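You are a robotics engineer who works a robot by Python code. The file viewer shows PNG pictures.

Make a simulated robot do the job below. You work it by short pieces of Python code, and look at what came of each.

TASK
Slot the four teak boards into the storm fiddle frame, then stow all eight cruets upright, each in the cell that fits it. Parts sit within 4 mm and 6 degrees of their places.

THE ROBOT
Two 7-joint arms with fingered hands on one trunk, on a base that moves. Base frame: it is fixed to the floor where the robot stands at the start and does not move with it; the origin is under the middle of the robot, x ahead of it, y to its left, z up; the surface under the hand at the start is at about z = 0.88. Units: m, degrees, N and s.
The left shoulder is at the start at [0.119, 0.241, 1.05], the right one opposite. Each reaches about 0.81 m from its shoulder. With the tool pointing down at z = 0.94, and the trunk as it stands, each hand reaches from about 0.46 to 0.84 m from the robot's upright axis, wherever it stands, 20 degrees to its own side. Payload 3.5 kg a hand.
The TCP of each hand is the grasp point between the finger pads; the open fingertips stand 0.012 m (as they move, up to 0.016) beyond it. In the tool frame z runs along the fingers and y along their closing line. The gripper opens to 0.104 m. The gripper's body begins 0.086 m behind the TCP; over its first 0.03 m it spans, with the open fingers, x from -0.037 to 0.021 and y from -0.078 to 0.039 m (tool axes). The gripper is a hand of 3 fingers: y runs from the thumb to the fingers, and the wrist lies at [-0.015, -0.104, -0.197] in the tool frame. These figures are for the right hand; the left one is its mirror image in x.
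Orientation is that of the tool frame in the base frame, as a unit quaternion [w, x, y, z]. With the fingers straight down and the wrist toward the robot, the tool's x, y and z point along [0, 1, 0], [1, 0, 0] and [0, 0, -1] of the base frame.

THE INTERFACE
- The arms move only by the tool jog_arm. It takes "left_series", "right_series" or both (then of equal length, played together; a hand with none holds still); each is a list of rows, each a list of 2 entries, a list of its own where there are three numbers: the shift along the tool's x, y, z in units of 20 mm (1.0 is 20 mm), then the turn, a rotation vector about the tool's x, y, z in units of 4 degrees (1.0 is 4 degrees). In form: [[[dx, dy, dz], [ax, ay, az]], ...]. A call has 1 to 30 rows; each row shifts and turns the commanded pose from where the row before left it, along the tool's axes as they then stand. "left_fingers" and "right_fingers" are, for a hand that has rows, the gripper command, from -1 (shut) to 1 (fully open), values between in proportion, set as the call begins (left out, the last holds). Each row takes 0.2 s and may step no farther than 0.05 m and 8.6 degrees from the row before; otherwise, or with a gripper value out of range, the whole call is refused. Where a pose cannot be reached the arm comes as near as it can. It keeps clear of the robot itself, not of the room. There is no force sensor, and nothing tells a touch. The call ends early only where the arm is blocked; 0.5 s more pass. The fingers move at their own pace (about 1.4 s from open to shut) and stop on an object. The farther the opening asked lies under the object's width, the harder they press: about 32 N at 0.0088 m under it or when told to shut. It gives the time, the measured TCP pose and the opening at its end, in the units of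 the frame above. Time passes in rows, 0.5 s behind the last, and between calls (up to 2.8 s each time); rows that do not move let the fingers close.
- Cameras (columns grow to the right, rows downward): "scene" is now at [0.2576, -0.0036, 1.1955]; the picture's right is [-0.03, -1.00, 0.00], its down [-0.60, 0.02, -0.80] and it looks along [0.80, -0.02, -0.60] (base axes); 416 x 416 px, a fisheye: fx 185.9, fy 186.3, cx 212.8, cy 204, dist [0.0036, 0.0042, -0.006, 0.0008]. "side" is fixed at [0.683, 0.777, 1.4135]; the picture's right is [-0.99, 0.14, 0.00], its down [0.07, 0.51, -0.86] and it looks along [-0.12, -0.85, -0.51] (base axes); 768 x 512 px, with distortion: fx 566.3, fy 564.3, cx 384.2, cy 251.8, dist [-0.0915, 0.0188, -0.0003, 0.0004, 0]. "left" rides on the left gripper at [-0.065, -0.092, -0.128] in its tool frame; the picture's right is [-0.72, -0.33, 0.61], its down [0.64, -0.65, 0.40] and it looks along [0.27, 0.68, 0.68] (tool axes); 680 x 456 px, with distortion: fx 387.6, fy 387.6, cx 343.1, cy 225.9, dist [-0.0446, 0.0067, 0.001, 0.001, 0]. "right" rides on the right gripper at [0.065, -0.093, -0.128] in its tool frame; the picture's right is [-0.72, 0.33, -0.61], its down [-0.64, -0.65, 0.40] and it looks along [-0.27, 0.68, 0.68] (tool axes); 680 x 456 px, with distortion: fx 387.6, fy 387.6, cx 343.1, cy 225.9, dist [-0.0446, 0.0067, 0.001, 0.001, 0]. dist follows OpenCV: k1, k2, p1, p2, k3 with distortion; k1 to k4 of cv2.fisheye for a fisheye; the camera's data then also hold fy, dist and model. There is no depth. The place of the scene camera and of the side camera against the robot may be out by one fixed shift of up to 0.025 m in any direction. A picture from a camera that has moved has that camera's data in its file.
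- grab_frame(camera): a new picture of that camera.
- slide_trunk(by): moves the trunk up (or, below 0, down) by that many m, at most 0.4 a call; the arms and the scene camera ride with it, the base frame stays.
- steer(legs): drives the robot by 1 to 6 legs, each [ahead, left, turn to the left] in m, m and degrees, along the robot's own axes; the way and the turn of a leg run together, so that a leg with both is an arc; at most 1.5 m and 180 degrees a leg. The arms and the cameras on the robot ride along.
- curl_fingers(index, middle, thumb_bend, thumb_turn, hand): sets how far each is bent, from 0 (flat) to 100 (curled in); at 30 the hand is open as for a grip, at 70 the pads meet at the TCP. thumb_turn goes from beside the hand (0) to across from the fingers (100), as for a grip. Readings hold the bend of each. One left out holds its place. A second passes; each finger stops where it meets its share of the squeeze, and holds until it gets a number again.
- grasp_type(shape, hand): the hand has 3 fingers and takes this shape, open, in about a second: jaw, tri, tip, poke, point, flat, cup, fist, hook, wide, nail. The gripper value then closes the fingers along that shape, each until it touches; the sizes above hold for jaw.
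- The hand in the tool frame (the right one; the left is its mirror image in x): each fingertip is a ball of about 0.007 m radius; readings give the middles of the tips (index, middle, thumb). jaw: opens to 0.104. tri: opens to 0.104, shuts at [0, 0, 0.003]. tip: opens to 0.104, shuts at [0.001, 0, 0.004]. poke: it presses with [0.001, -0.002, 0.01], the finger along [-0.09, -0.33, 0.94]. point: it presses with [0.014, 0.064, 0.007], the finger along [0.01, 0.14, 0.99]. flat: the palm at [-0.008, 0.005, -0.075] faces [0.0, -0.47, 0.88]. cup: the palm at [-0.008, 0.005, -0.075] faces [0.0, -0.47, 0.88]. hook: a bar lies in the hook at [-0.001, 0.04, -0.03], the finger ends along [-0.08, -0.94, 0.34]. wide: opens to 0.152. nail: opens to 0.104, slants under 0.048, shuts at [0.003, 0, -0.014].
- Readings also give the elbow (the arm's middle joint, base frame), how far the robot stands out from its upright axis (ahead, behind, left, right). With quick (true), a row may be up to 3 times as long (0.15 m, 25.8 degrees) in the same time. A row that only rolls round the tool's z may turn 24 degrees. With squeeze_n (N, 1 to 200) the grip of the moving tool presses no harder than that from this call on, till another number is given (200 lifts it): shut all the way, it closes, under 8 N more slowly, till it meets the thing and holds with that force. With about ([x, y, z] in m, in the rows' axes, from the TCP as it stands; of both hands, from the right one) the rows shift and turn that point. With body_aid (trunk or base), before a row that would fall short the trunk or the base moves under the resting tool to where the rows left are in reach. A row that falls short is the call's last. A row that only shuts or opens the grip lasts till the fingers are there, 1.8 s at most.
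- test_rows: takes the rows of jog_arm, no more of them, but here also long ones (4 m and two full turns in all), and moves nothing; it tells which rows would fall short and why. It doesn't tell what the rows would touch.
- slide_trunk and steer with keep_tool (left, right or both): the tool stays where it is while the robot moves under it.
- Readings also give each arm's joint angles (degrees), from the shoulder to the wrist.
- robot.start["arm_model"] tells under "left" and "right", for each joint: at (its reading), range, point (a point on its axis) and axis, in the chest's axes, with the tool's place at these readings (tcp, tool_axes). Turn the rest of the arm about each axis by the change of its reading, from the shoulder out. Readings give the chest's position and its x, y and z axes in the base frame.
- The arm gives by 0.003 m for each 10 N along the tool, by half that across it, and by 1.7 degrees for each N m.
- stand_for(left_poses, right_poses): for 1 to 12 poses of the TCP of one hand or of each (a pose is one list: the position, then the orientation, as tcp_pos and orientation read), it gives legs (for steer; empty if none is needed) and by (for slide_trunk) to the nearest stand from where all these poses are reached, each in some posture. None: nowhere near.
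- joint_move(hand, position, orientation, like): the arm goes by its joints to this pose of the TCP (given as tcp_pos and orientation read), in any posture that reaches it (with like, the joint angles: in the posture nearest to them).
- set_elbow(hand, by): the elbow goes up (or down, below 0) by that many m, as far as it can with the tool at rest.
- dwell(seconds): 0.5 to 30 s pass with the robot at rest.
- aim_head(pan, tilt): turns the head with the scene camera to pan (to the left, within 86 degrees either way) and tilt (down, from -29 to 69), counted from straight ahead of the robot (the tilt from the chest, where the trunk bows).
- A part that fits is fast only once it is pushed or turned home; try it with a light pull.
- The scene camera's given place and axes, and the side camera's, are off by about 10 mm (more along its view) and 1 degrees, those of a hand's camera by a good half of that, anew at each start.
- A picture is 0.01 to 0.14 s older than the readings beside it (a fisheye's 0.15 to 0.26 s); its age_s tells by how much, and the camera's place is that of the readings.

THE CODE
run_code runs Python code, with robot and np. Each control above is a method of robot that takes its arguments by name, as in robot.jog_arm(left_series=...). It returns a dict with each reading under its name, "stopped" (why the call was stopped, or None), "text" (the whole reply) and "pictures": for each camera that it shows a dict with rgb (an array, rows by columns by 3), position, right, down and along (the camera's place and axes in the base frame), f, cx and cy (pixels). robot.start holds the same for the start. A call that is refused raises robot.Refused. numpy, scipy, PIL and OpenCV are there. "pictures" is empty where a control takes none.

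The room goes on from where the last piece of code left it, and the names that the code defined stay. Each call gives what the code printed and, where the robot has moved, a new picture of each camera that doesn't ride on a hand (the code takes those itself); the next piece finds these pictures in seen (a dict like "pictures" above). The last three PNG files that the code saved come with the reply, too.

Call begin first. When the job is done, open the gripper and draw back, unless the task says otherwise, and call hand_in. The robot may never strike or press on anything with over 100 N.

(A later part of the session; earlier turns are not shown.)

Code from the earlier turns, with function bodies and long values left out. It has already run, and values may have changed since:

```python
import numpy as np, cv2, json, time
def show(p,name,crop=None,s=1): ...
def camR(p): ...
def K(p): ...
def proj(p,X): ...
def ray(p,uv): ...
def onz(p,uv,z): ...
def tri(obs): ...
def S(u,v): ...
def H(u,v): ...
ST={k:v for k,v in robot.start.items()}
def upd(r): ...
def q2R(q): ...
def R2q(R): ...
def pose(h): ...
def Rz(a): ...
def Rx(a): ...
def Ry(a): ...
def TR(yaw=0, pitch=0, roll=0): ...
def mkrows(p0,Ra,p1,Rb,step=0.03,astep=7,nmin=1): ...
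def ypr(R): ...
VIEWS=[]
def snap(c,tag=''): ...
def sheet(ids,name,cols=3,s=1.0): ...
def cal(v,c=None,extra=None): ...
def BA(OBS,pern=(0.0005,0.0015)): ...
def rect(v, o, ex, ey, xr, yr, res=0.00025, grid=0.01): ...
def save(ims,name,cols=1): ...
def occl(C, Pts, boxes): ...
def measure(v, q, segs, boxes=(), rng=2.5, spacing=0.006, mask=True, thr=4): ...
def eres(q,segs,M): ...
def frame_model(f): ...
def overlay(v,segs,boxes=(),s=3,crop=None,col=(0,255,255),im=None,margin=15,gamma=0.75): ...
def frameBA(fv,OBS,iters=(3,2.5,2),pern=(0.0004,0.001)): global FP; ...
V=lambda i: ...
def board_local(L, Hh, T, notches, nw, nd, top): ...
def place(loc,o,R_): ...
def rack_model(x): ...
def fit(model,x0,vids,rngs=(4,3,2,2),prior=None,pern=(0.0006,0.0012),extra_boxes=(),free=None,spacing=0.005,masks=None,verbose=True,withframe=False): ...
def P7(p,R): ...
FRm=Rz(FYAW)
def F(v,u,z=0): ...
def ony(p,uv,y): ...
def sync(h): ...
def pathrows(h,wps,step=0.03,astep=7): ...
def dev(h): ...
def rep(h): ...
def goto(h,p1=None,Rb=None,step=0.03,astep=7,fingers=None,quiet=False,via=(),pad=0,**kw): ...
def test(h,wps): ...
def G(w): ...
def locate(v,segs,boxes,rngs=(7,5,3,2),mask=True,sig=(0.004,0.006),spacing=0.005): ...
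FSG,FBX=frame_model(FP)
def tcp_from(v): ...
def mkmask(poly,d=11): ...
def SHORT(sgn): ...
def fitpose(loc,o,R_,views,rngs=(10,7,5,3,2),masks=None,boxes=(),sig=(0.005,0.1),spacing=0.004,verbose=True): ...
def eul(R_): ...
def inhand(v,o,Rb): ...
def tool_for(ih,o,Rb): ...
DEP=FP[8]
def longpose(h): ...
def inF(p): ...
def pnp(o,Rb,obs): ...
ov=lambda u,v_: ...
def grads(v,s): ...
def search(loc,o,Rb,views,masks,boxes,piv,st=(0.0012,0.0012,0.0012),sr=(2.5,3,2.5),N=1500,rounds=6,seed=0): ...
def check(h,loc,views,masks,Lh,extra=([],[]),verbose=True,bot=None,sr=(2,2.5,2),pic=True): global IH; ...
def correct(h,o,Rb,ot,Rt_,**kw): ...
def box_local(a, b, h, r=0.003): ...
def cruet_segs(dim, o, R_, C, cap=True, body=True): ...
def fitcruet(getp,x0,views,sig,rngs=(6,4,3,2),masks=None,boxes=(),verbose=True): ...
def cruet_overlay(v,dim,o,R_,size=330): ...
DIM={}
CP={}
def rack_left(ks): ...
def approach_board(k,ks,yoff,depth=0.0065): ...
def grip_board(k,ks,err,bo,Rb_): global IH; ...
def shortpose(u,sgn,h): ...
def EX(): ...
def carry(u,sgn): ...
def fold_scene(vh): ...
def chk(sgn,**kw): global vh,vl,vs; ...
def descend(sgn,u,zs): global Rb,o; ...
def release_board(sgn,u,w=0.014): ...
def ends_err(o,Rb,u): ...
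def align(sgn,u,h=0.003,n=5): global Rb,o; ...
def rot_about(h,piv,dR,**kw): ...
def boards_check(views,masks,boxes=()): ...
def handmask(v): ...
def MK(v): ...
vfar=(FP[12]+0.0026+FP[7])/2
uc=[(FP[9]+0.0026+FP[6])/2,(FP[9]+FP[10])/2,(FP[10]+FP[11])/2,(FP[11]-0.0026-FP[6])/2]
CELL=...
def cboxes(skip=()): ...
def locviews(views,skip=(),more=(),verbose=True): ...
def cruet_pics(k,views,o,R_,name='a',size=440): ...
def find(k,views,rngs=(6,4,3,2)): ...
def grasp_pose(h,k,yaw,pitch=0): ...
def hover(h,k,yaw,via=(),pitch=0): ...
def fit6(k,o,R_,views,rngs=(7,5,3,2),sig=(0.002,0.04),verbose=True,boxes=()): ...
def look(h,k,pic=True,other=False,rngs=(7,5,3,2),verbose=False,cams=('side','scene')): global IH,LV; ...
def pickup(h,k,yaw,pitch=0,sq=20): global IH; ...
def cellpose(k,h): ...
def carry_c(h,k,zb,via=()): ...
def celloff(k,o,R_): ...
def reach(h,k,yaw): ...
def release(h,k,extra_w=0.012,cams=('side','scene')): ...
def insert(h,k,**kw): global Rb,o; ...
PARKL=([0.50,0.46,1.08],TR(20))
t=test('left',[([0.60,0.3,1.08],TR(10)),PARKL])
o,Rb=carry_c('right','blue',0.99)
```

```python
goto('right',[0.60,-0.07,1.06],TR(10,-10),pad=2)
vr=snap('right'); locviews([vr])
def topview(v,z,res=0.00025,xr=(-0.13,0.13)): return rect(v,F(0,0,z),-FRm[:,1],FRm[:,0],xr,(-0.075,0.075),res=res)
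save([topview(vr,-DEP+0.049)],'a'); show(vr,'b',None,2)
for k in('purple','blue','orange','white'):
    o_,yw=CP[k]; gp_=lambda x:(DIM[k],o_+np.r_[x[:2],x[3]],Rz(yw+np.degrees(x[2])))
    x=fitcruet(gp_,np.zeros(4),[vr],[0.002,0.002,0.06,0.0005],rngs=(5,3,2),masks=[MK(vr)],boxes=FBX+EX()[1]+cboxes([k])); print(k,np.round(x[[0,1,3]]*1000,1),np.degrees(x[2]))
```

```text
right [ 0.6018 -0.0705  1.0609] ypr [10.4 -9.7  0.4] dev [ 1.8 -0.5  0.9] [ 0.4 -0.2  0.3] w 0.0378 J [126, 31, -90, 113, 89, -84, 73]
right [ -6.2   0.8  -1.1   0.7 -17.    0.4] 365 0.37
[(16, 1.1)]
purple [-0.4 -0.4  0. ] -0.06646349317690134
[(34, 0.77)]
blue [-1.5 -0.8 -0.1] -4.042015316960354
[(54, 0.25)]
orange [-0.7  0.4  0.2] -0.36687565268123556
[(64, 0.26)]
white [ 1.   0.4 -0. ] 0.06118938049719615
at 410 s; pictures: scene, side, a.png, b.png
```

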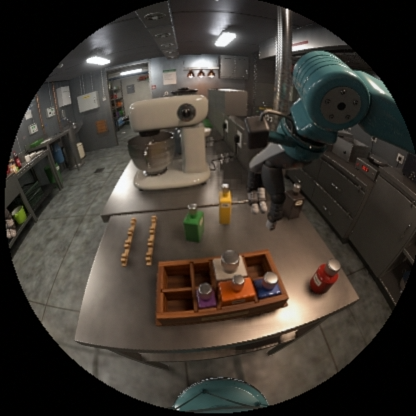

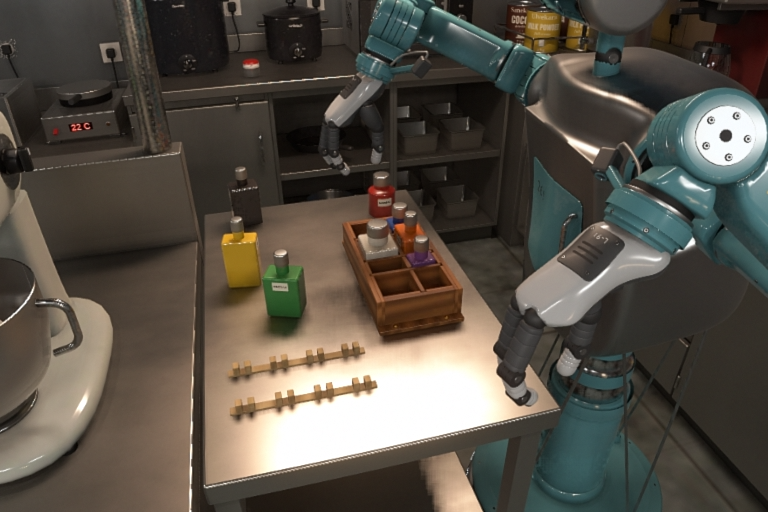

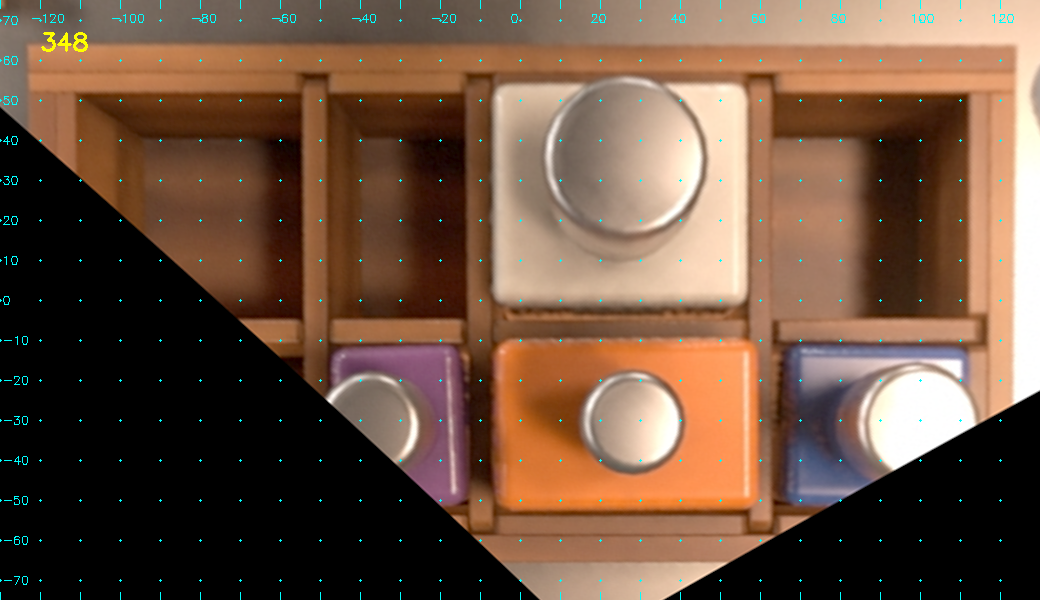

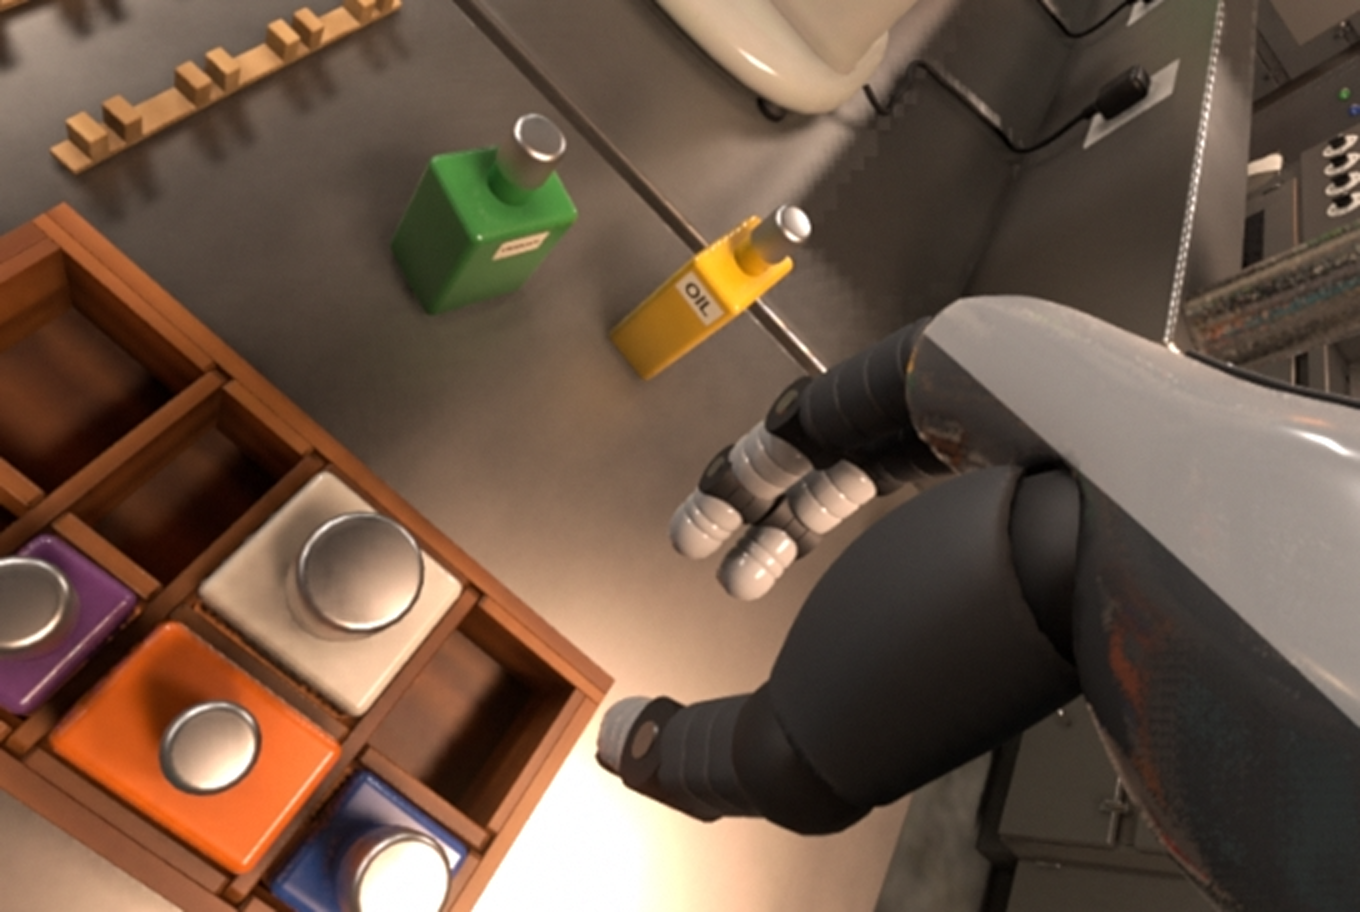

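```python
CP['red']=(CP['red'][0],95.); CELL['red']=(vfar,uc[0],180)
hover('right','red',-38,via=[([0.58,-0.2,1.06],TR(-10))])
```

```text
right [ 0.549  -0.2385  0.9965] ypr [-37.7   0.1   0.6] dev [ 3.4 -0.5  0.8] [ 0.4 -0.5  0.3] w 0.0509 J [132, 52, -106, 142, 77, -102, 124]
[0.4088, -0.462, 1.2284]
right [-0.   0.1 -0.   0.   0.  -0.3] 23 0.16
scene [ 0.2  0.2 -0.2 -1.1  0.4 -0.3] 476 0.27
[(53, 0.71), (46, 0.56), (52, 0.35)]
red moved [-1.   1.5] 0.0
at 414 s; pictures: scene, side, a.png, b.png
```

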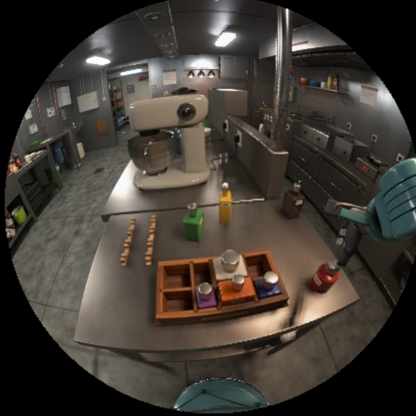

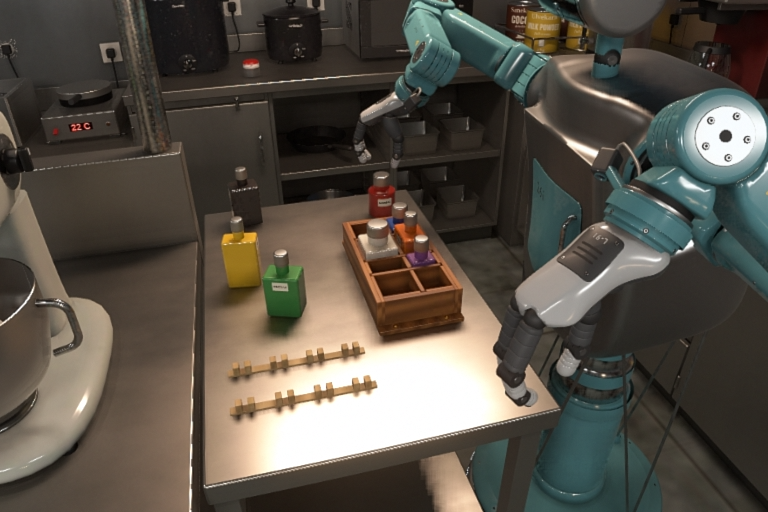

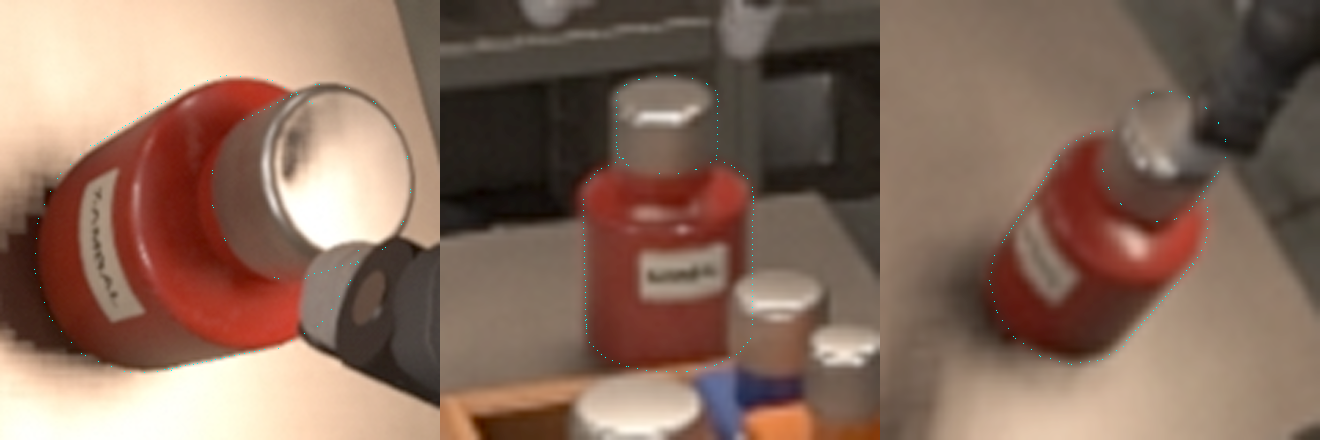

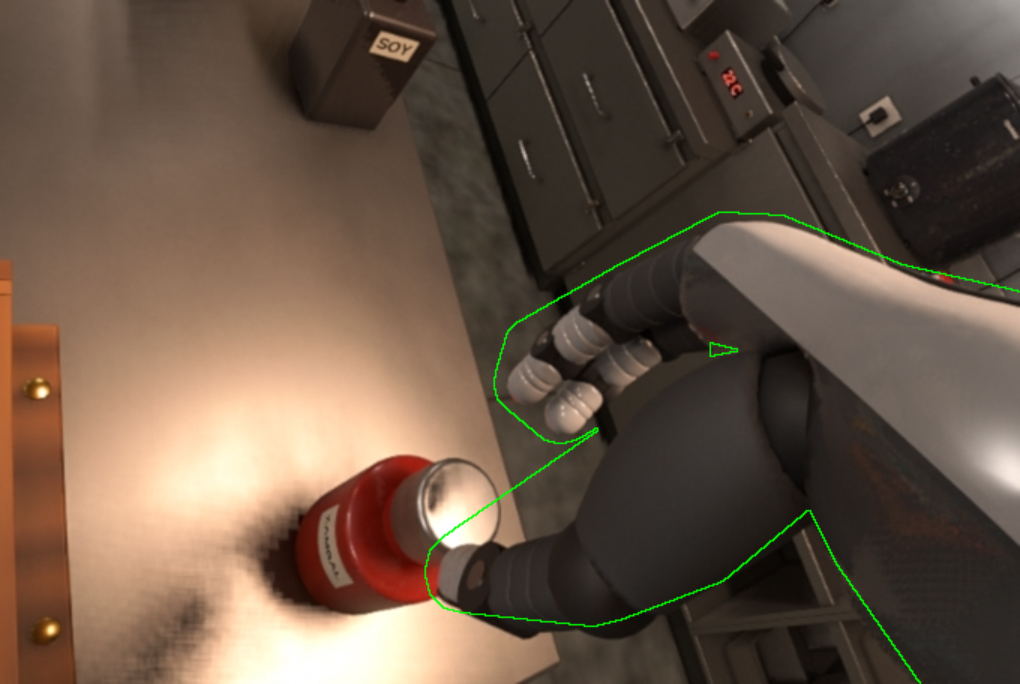

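```python
vw=VIEWS[-3:]+[VIEWS[i] for i in(15,29,31,55,2)]
x0=np.r_[CP['red'][0][:2],DIM['red'][[0,2,3,4]]]
gp_=lambda x:(np.array([x[2],-0.001,x[3],x[4],x[5],0.021]),np.r_[x[:2],0.8800],Rz(95))
x=fitcruet(gp_,x0,vw,[0.002]*6,rngs=(3,2,2),masks=[MK(v) if v['id']>100 else True for v in vw],boxes=FBX+cboxes(['red'])); print(x)
DIM['red']=gp_(x)[0]; CP['red']=(gp_(x)[1],95.)
o,Rb=pickup('right','red',-38,sq=16)
assert abs(o[2]-0.9005)<0.005
o,Rb=carry_c('right','red',1.003,via=[([0.62,-0.09],TR(10)),([0.61,0.04],TR(40))])
```

```text
[(54, 0.51), (48, 0.43), (52, 0.41), (62, 0.42), (63, 0.34), (38, 0.58), (56, 0.43), (46, 0.4)]
[ 0.544  -0.2386  0.0541  0.0556  0.0162  0.086 ]
right [ 0.5469 -0.237   0.9615] ypr [-37.8  -0.2   0.1] dev [4.3 0.  2.9] [0.2 0.1 0.2] w 0.0509 J [126, 51, -110, 144, 70, -100, 128]
right [ 0.5465 -0.236   0.9601] ypr [-37.8  -0.2   0.1] dev [5.  1.2 2.9] [0.2 0.1 0.2] w 0.0509 J [126, 51, -111, 144, 70, -100, 128]
right [ 0.5466 -0.2359  0.96  ] ypr [-37.8  -0.2   0.1] dev [5.1 1.3 2.8] [0.2 0.1 0.2] w 0.0257 J [126, 51, -111, 144, 70, -100, 128]
[[0.0072, 0.0171, 0.0042], [-0.0115, 0.0198, 0.0039], [-0.0001, -0.0227, 0.0037]]
right [ 0.5451 -0.2377  0.9786] ypr [-37.8  -0.3   0.3] dev [ 3.6 -0.5  1.4] [0.4 0.  0.2] w 0.025 J [129, 52, -108, 144, 74, -101, 126]
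[[0.0072, 0.0171, 0.0042], [-0.0107, 0.0202, 0.0036], [-0.0001, -0.0227, 0.0037]]
[(43, 0.15), (55, 0.34), (59, 0.32)]
slip [-0.3 -2.1 -0.7] [ 0.7  0.4 -0.1] | bottom off cell [ -66.5 -327.3  -32.5] eul [88.13 -0.87  0.17]
[0.5644 0.0977 1.0191] [54.0812  0.4554 -0.2678]
right [0.5658 0.0961 1.0205] ypr [54.1  0.7 -0.2] dev [ 1.4 -1.6  1.4] [ 0.2 -0.   0. ] w 0.0243 J [120, 12, -94, 109, 80, -58, 50]
[0.511, -0.2791, 1.232] [[0.0074, 0.0172, 0.004], [-0.0107, 0.0194, 0.0035], [0.0002, -0.0214, 0.0035]]
[(42, 0.77), (57, 0.66), (55, 0.73)]
slip [0.8 1.4 1.4] [0.2 0.6 0. ] | bottom off cell [ 2.3 -0.3  7.7] eul [179.96  -0.56  -0.45]
at 430 s; pictures: scene, side, a.png, b.png
```

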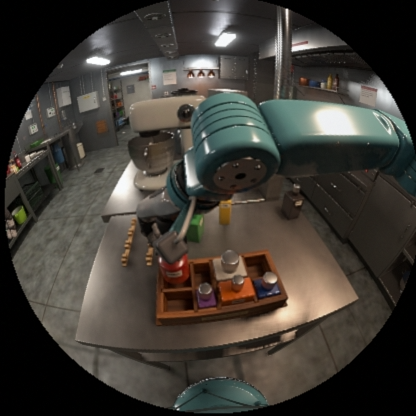

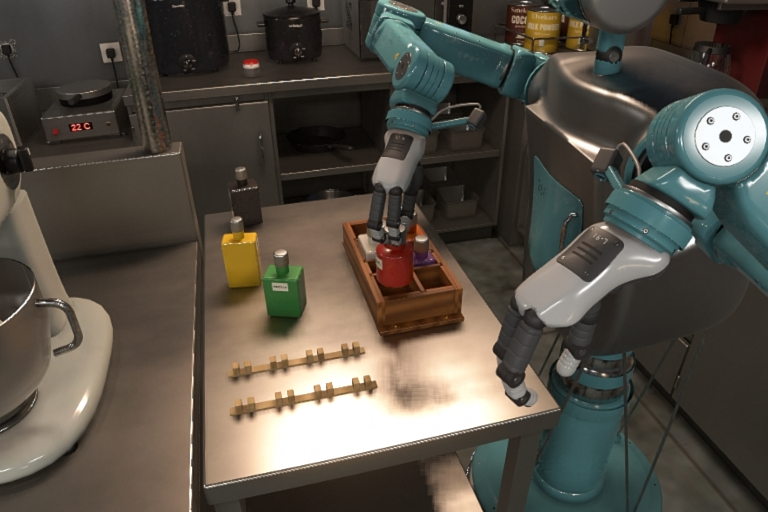

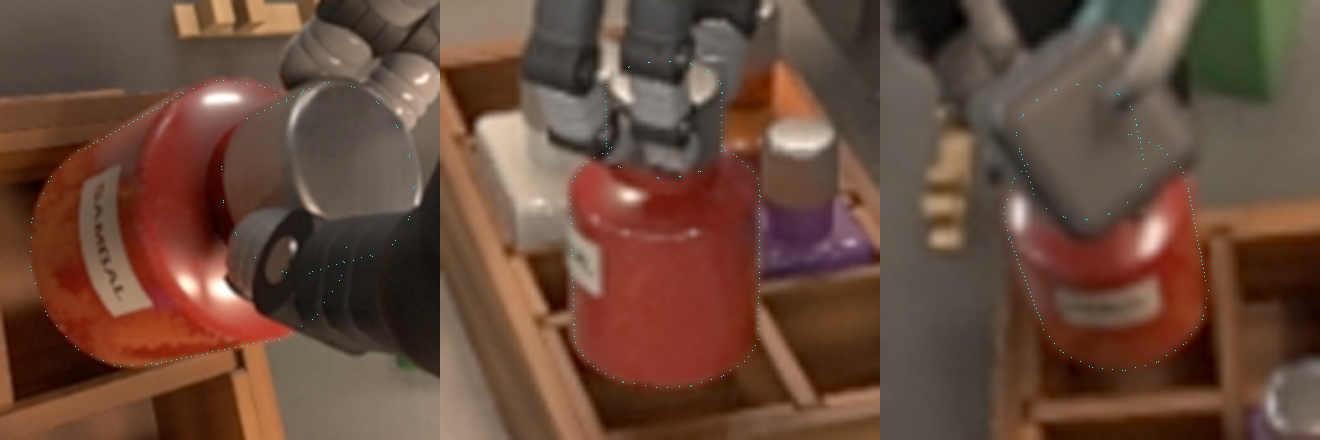

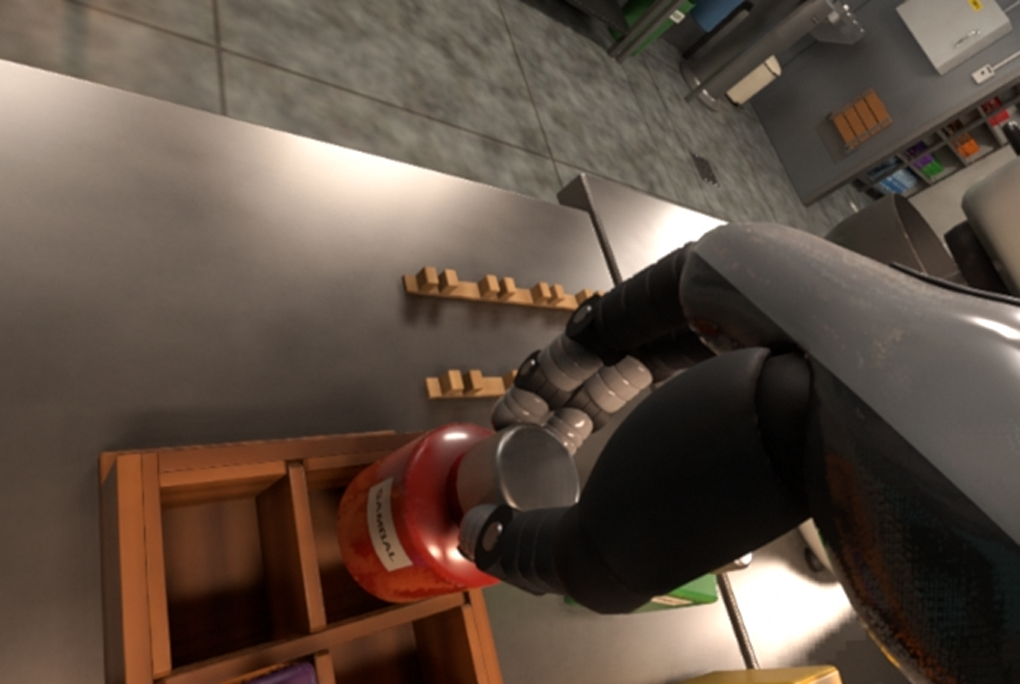

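```python
if insert('right','red'): release('right','red')
```

```text
[(42, 0.67), (59, 0.58), (37, 0.63)]
slip [-0.6 -0.2  0.9] [-0.6  0.4  0.2] | bottom off cell [1.1 0.5 4.1] eul [179.86  -0.09  -0.64]
[(42, 0.57), (57, 0.5), (39, 0.84)]
slip [ 1.4 -0.7  0.3] [ 0.3  0.2 -0.2] | bottom off cell [ 0.8 -0.3  3.4] eul [-180.      0.06    0.04]
[(35, 0.47), (53, 0.61), (35, 0.83)]
slip [-0.1  1.6 -1.1] [-1.4  0.   0. ] | bottom off cell [-0.3  1.2 -5.3] eul [179.94   0.95  -1.05]
[(27, 0.55), (41, 0.66), (27, 0.91)]
slip [-1.6  0.1 -0.2] [ 0.8 -1.1  0.3] | bottom off cell [  0.5  -0.2 -23.8] eul [179.72   1.34   0.33]
right [0.5623 0.0986 0.9707] ypr [54.3  0.5 -1.6] dev [1.9 0.3 1.9] [ 0.3 -0.4 -0. ] w 0.0243 J [118, 11, -99, 111, 72, -55, 56]
[(25, 0.67), (31, 0.72), (16, 0.51)]
slip [ 0.3  0.8 -0.2] [-0.1 -0.2  0. ] | bottom off cell [  0.8   0.8 -41.6] eul [179.6    1.53   0.26]
right [0.5617 0.0997 0.9689] ypr [54.3  0.5 -1.6] dev [1.3 1.4 2.3] [ 0.3 -0.4 -0. ] w 0.0432 J [118, 11, -99, 111, 71, -55, 56]
[(32, 0.32), (33, 0.69), (19, 0.51)]
placed red [array([ -2.7,   0.6, -43.7]), array([-0.5,  2.6,  0.2])]
at 442 s; pictures: scene, side, a.png, b.png, c.png
```

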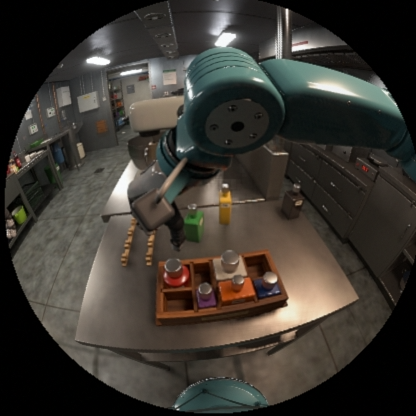

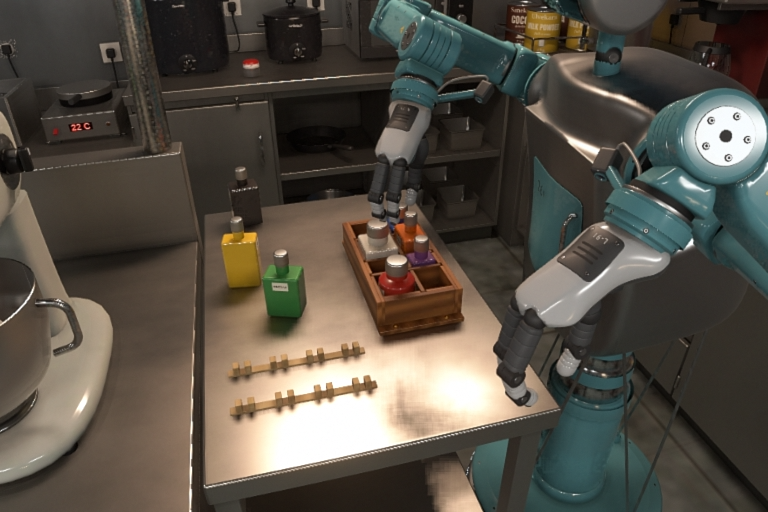

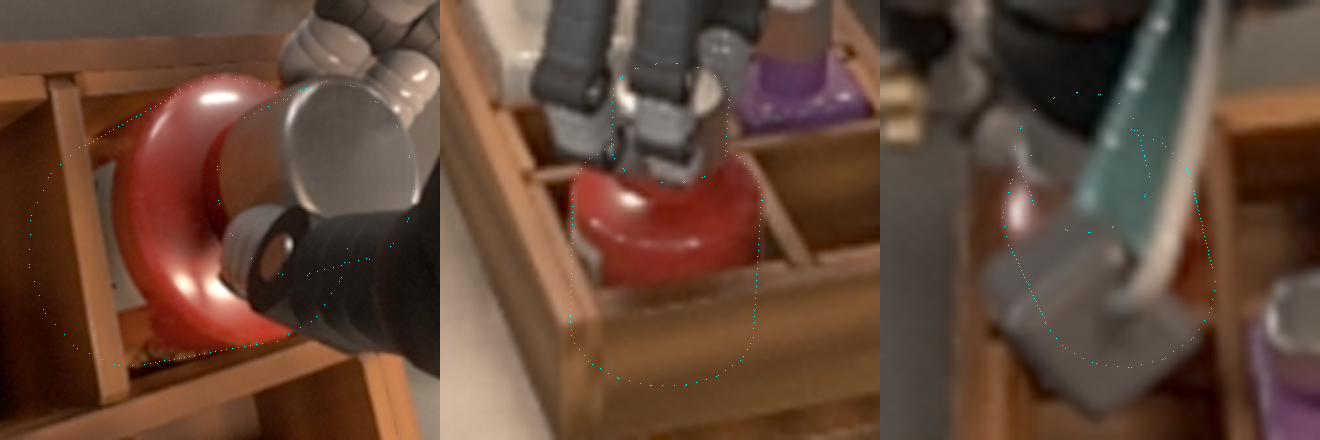

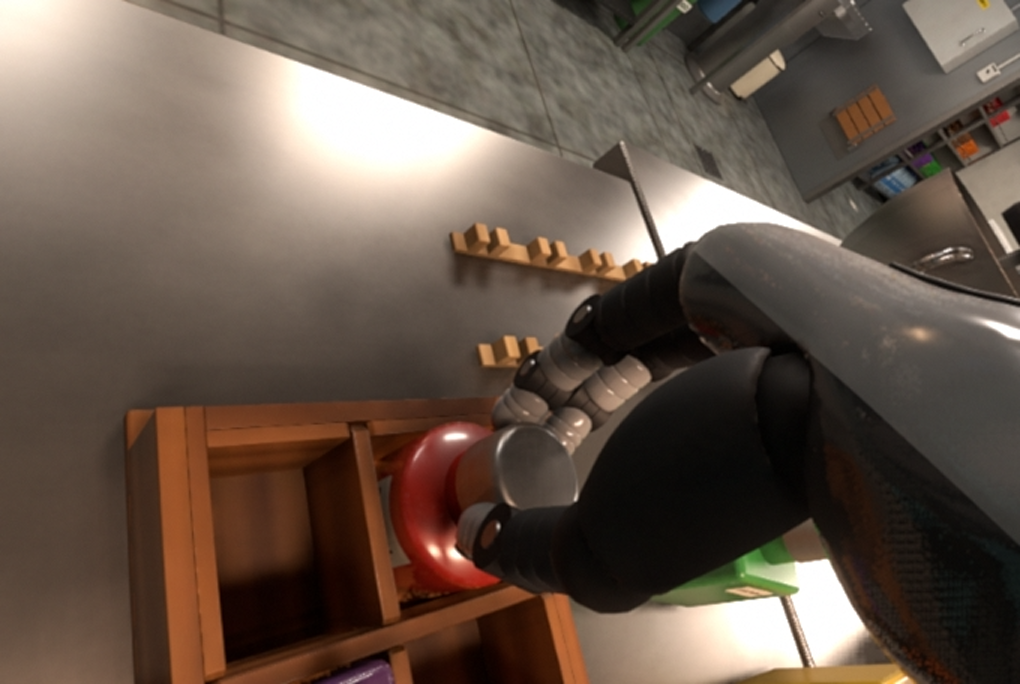

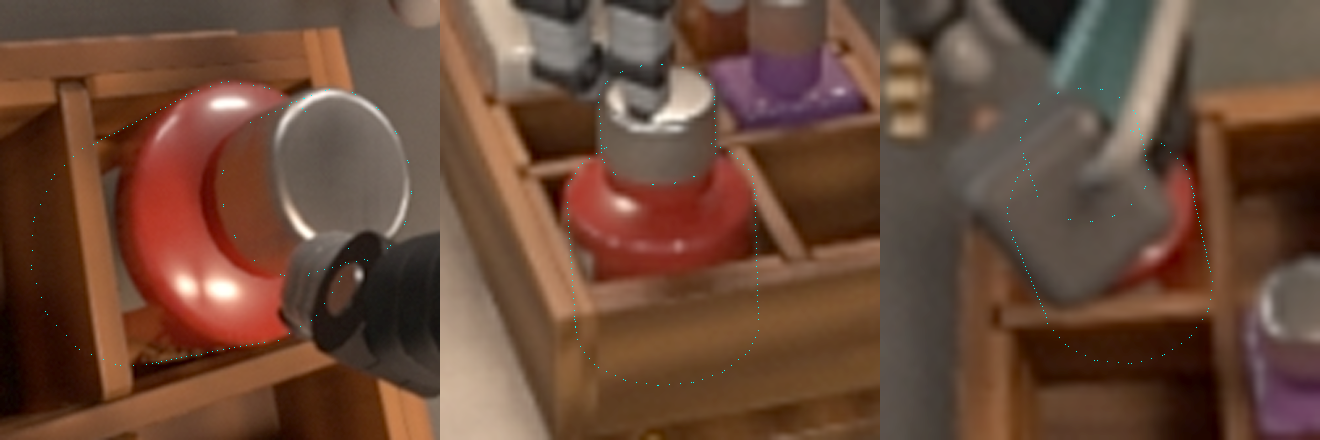

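```python
hover('right','soy',25,via=[([0.66,-0.10,1.08],TR(30))])
```

```text
right [ 0.8148 -0.2445  1.0247] ypr [25.1  0.2  0.3] dev [-1.1 -1.5  0.8] [ 0.4 -0.1  0.1] w 0.0404 J [113, 40, -93, 68, 94, -60, 4]
[0.4715, -0.4109, 1.1806]
right [0. 0. 0. 0. 0. 0.] 0 nan
scene [-0.1  0.3 -0.2 -0.8 -0.3  0.2] 456 0.28
[(55, 0.69), (53, 0.23), (17, 0.57)]
soy moved [-0.6 -1.1] -6.7
at 447 s; pictures: scene, side, a.png, b.png
```

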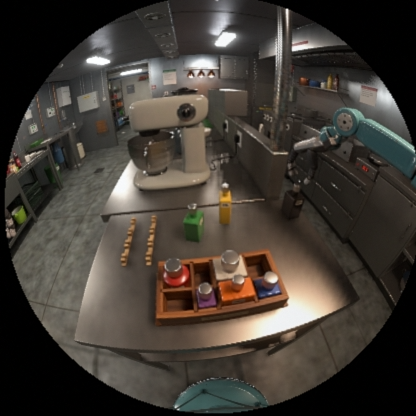

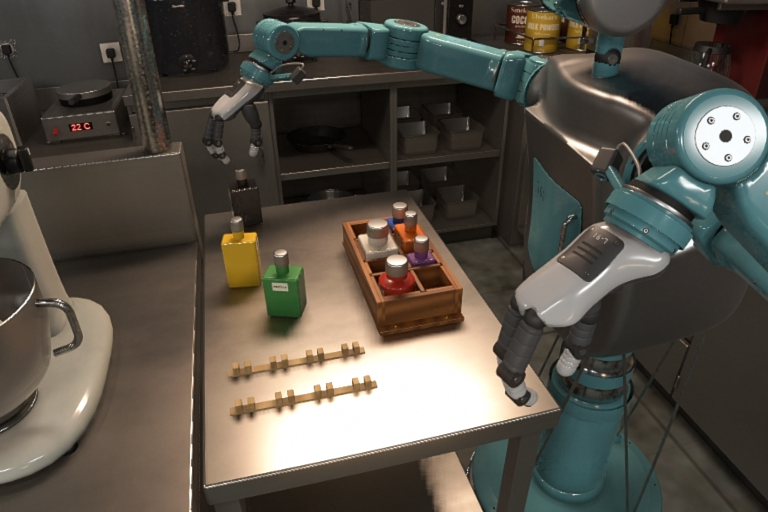

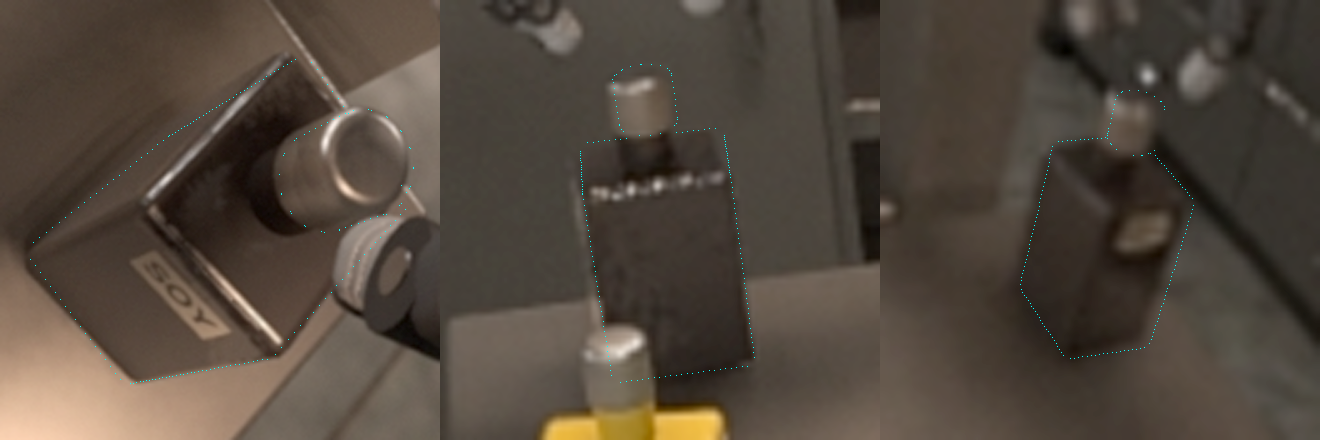

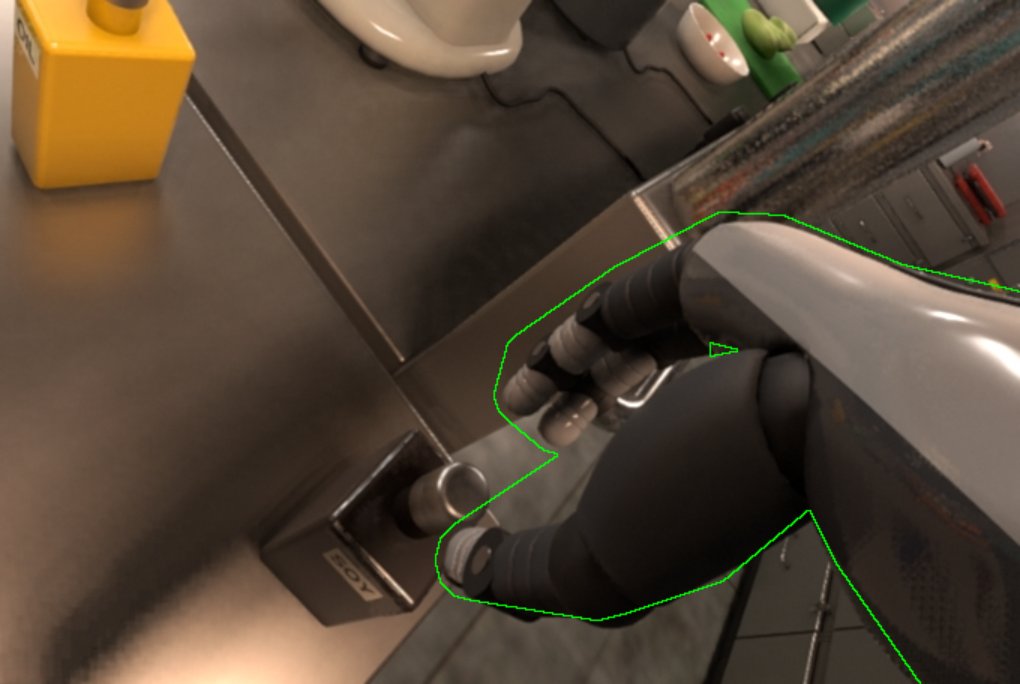

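```python
vsoy=VIEWS[-3]
cand=[v for v in VIEWS if v['cam'] in('left','right') and v['id']>200 and (lambda u,q:60<u[0]<620 and 30<u[1]<420 and not handmask(v)[int(u[1]),int(u[0])] and (np.array([0.816,-0.245,0.92])-q['position'])@q['along']>0.05 and np.linalg.norm(q['position']-[0.816,-0.245,0.92])<0.36)(proj(cal(v),[0.816,-0.245,0.92])[0],cal(v))]
print([v['id'] for v in cand])
def rect2(v,z):
    im=rect(v,[0.8165,-0.2444,z],[0,-1,0],[1,0,0],(-0.045,0.045),(-0.045,0.045),res=0.0002); return np.clip(im.astype(float)*1.6,0,255).astype(np.uint8)
save([rect2(v,z) for z in(0.962,0.881) for v in(vsoy,VIEWS[33],cand[1])],'a',3)
```

```text
[324, 327, 376]
at 447 s; pictures: a.png
```

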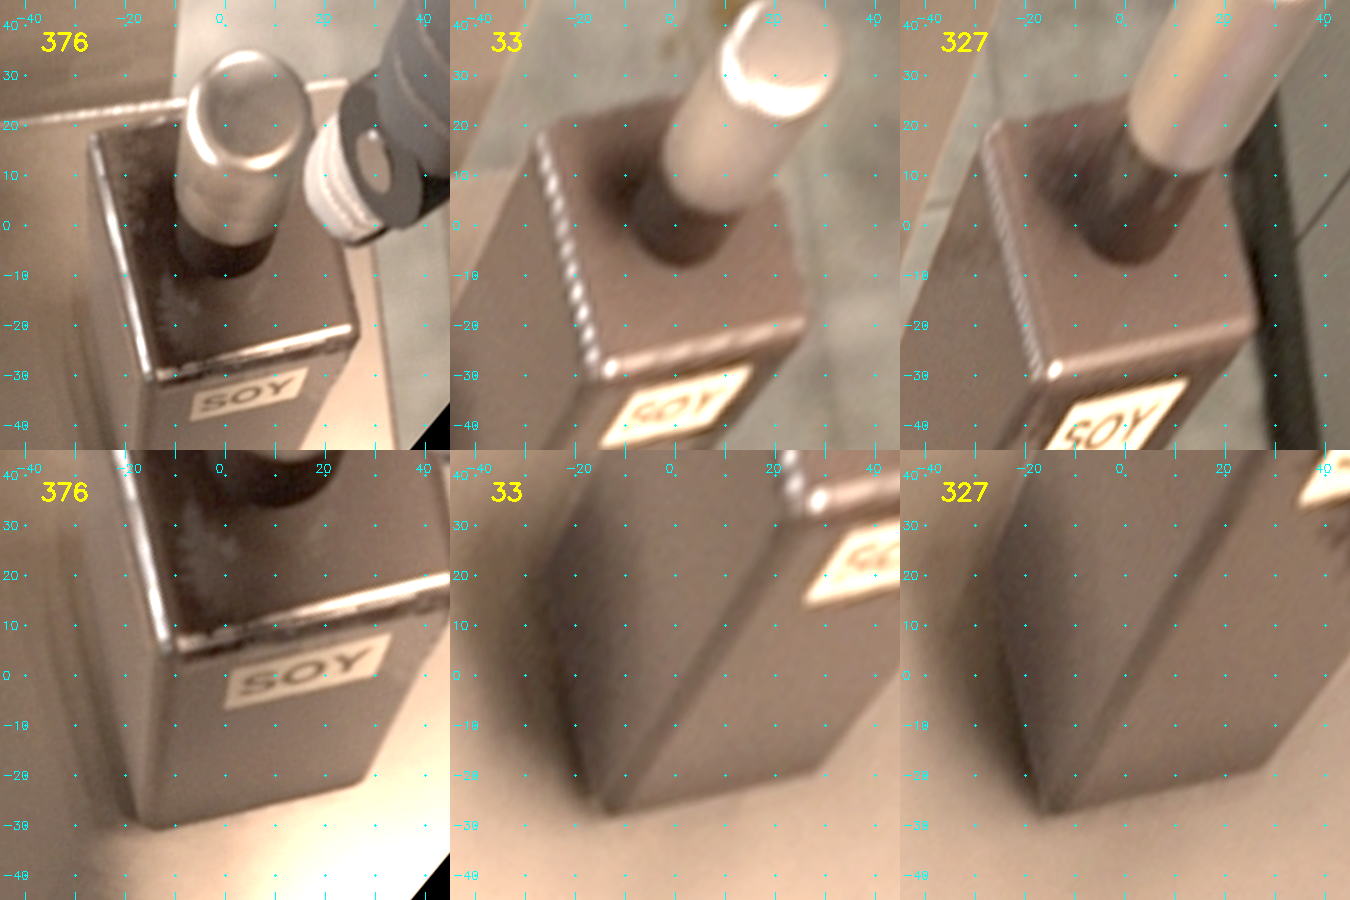

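```python
CP['soy']=(np.array([0.8175,-0.2447,0.8805]),13.2)
def face(v,k,ax):
    o_,yw=CP[k]; R_=Rz(yw); a,b=DIM[k][:2]
    if ax==0: c_=o_-R_[:,0]*a/2; ex=-R_[:,1]
    else: c_=o_-R_[:,1]*b/2; ex=R_[:,0]
    return rect(v,c_,ex,[0,0,1],(-0.035,0.035),(0.03,0.10),res=0.00016)
save([face(VIEWS[327],'soy',0),face(VIEWS[33],'soy',0),face(VIEWS[51],'yellow',0),face(VIEWS[35],'yellow',0),face(VIEWS[35],'green',1),face(VIEWS[348],'green',1)],'a',3)
```

```text
at 447 s; pictures: a.png
```

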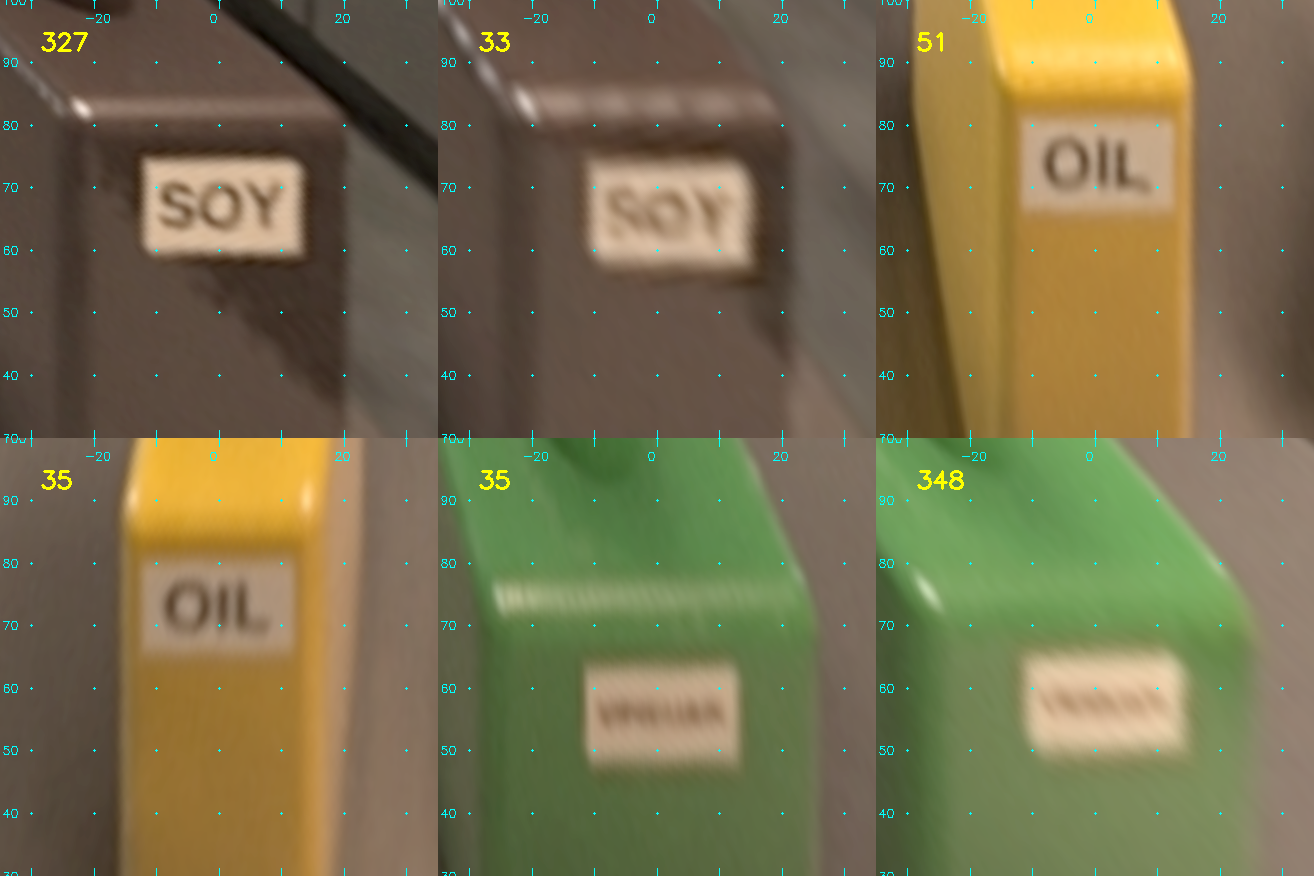

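```python
_cs=cruet_segs
DIM['soy'][:]=[0.0543,0.046,0.082,0.0107,0.1145,0.021]
LAB={'soy':(0,0.0672),'yellow':(0,0.0735),'green':(1,0.0562)}
def cruet_segs(dim,o,R_,C,cap=True,body=True):
    sg,ok,bx=_cs(dim,o,R_,C,cap,body)
    for k,(ax,zc) in LAB.items():
        if dim is DIM[k]:
            c_=(C-o)@R_; n=np.eye(3)[ax]; e=np.eye(3)[1-ax]; z=np.eye(3)[2]; add=[];ok2=[]
            for s in(-1,1):
                m=s*n*(dim[ax]/2+0.0004)+z*zc; P_=[m+i*e*0.0125+j*z*0.0077 for i,j in((-1,-1),(1,-1),(1,1),(-1,1))]; w=c_-m
                for j in range(4): add.append([P_[j],P_[(j+1)%4]]); ok2.append(s*w[ax]/np.linalg.norm(w)>0.25)
            sg=np.concatenate([sg,np.array(add)@R_.T+o]); ok=np.r_[ok,ok2]
    return sg,ok,bx
find('soy',VIEWS[-3:],rngs=(5,3,2))
assert abs(CP['soy'][1]-13.2)<2.5
o,Rb=pickup('right','soy',25,sq=16)
assert abs(o[2]-0.9005)<0.005
o,Rb=carry_c('right','soy',0.962,via=[([0.68,-0.13],TR(19))])
```

```text
[(82, 0.27), (55, 1.06), (15, 0.83)]
soy moved [-1.9  0.4] -0.4
right [ 0.8172 -0.2413  0.9896] ypr [25.1  0.2  0.3] dev [1.5 0.6 2. ] [ 0.4 -0.1  0.1] w 0.0404 J [110, 40, -95, 70, 93, -56, 6]
right [ 0.8159 -0.2423  0.989 ] ypr [25.1  0.2  0.3] dev [1.6 0.6 2.2] [ 0.4 -0.1  0.1] w 0.0404 J [110, 41, -95, 71, 93, -56, 6]
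right [ 0.816  -0.2423  0.9888] ypr [25.1  0.2  0.3] dev [1.7 0.6 2. ] [ 0.4 -0.1  0.1] w 0.0128 J [110, 41, -95, 71, 93, -56, 6]
[[0.0072, 0.0124, 0.0038], [-0.0116, 0.0129, 0.0042], [0.0011, -0.0158, 0.0026]]
right [ 0.8161 -0.2438  1.0096] ypr [25.1  0.2  0.3] dev [ 1.8 -0.9  2.8] [ 0.4 -0.1  0.1] w 0.0118 J [112, 40, -94, 70, 94, -58, 5]
[[0.0046, 0.0119, 0.0044], [-0.0116, 0.0129, 0.0042], [0.0003, -0.0155, 0.0034]]
[(71, 0.23), (58, 0.72), (11, 0.79)]
slip [-2.8 -1.9  0.7] [ 0.9 -0.6 -1.3] | bottom off cell [ 204.6 -196.7  -31.3] eul [ 7.12  0.74 -0.8 ]
[ 0.5887 -0.0751  1.0489] [17.929   1.1068  0.9251]
right [ 0.5898 -0.0741  1.0492] ypr [18.3  1.4  1.2] dev [1.1 1.  0.3] [ 0.3 -0.2  0.4] w 0.0122 J [129, 38, -96, 128, 78, -73, 77]
[0.4532, -0.4074, 1.2516] [[0.007, 0.0099, 0.0041], [-0.0116, 0.0129, 0.0042], [0.0003, -0.0155, 0.0034]]
[(80, 0.23), (86, 0.28), (91, 0.24)]
slip [ 1.5  0.7 -2.4] [-0.5  1.3 -5.3] | bottom off cell [2.4 3.3 9.5] eul [ 5.69 -0.89  1.49]
at 460 s; pictures: scene, side, a.png, b.png
```

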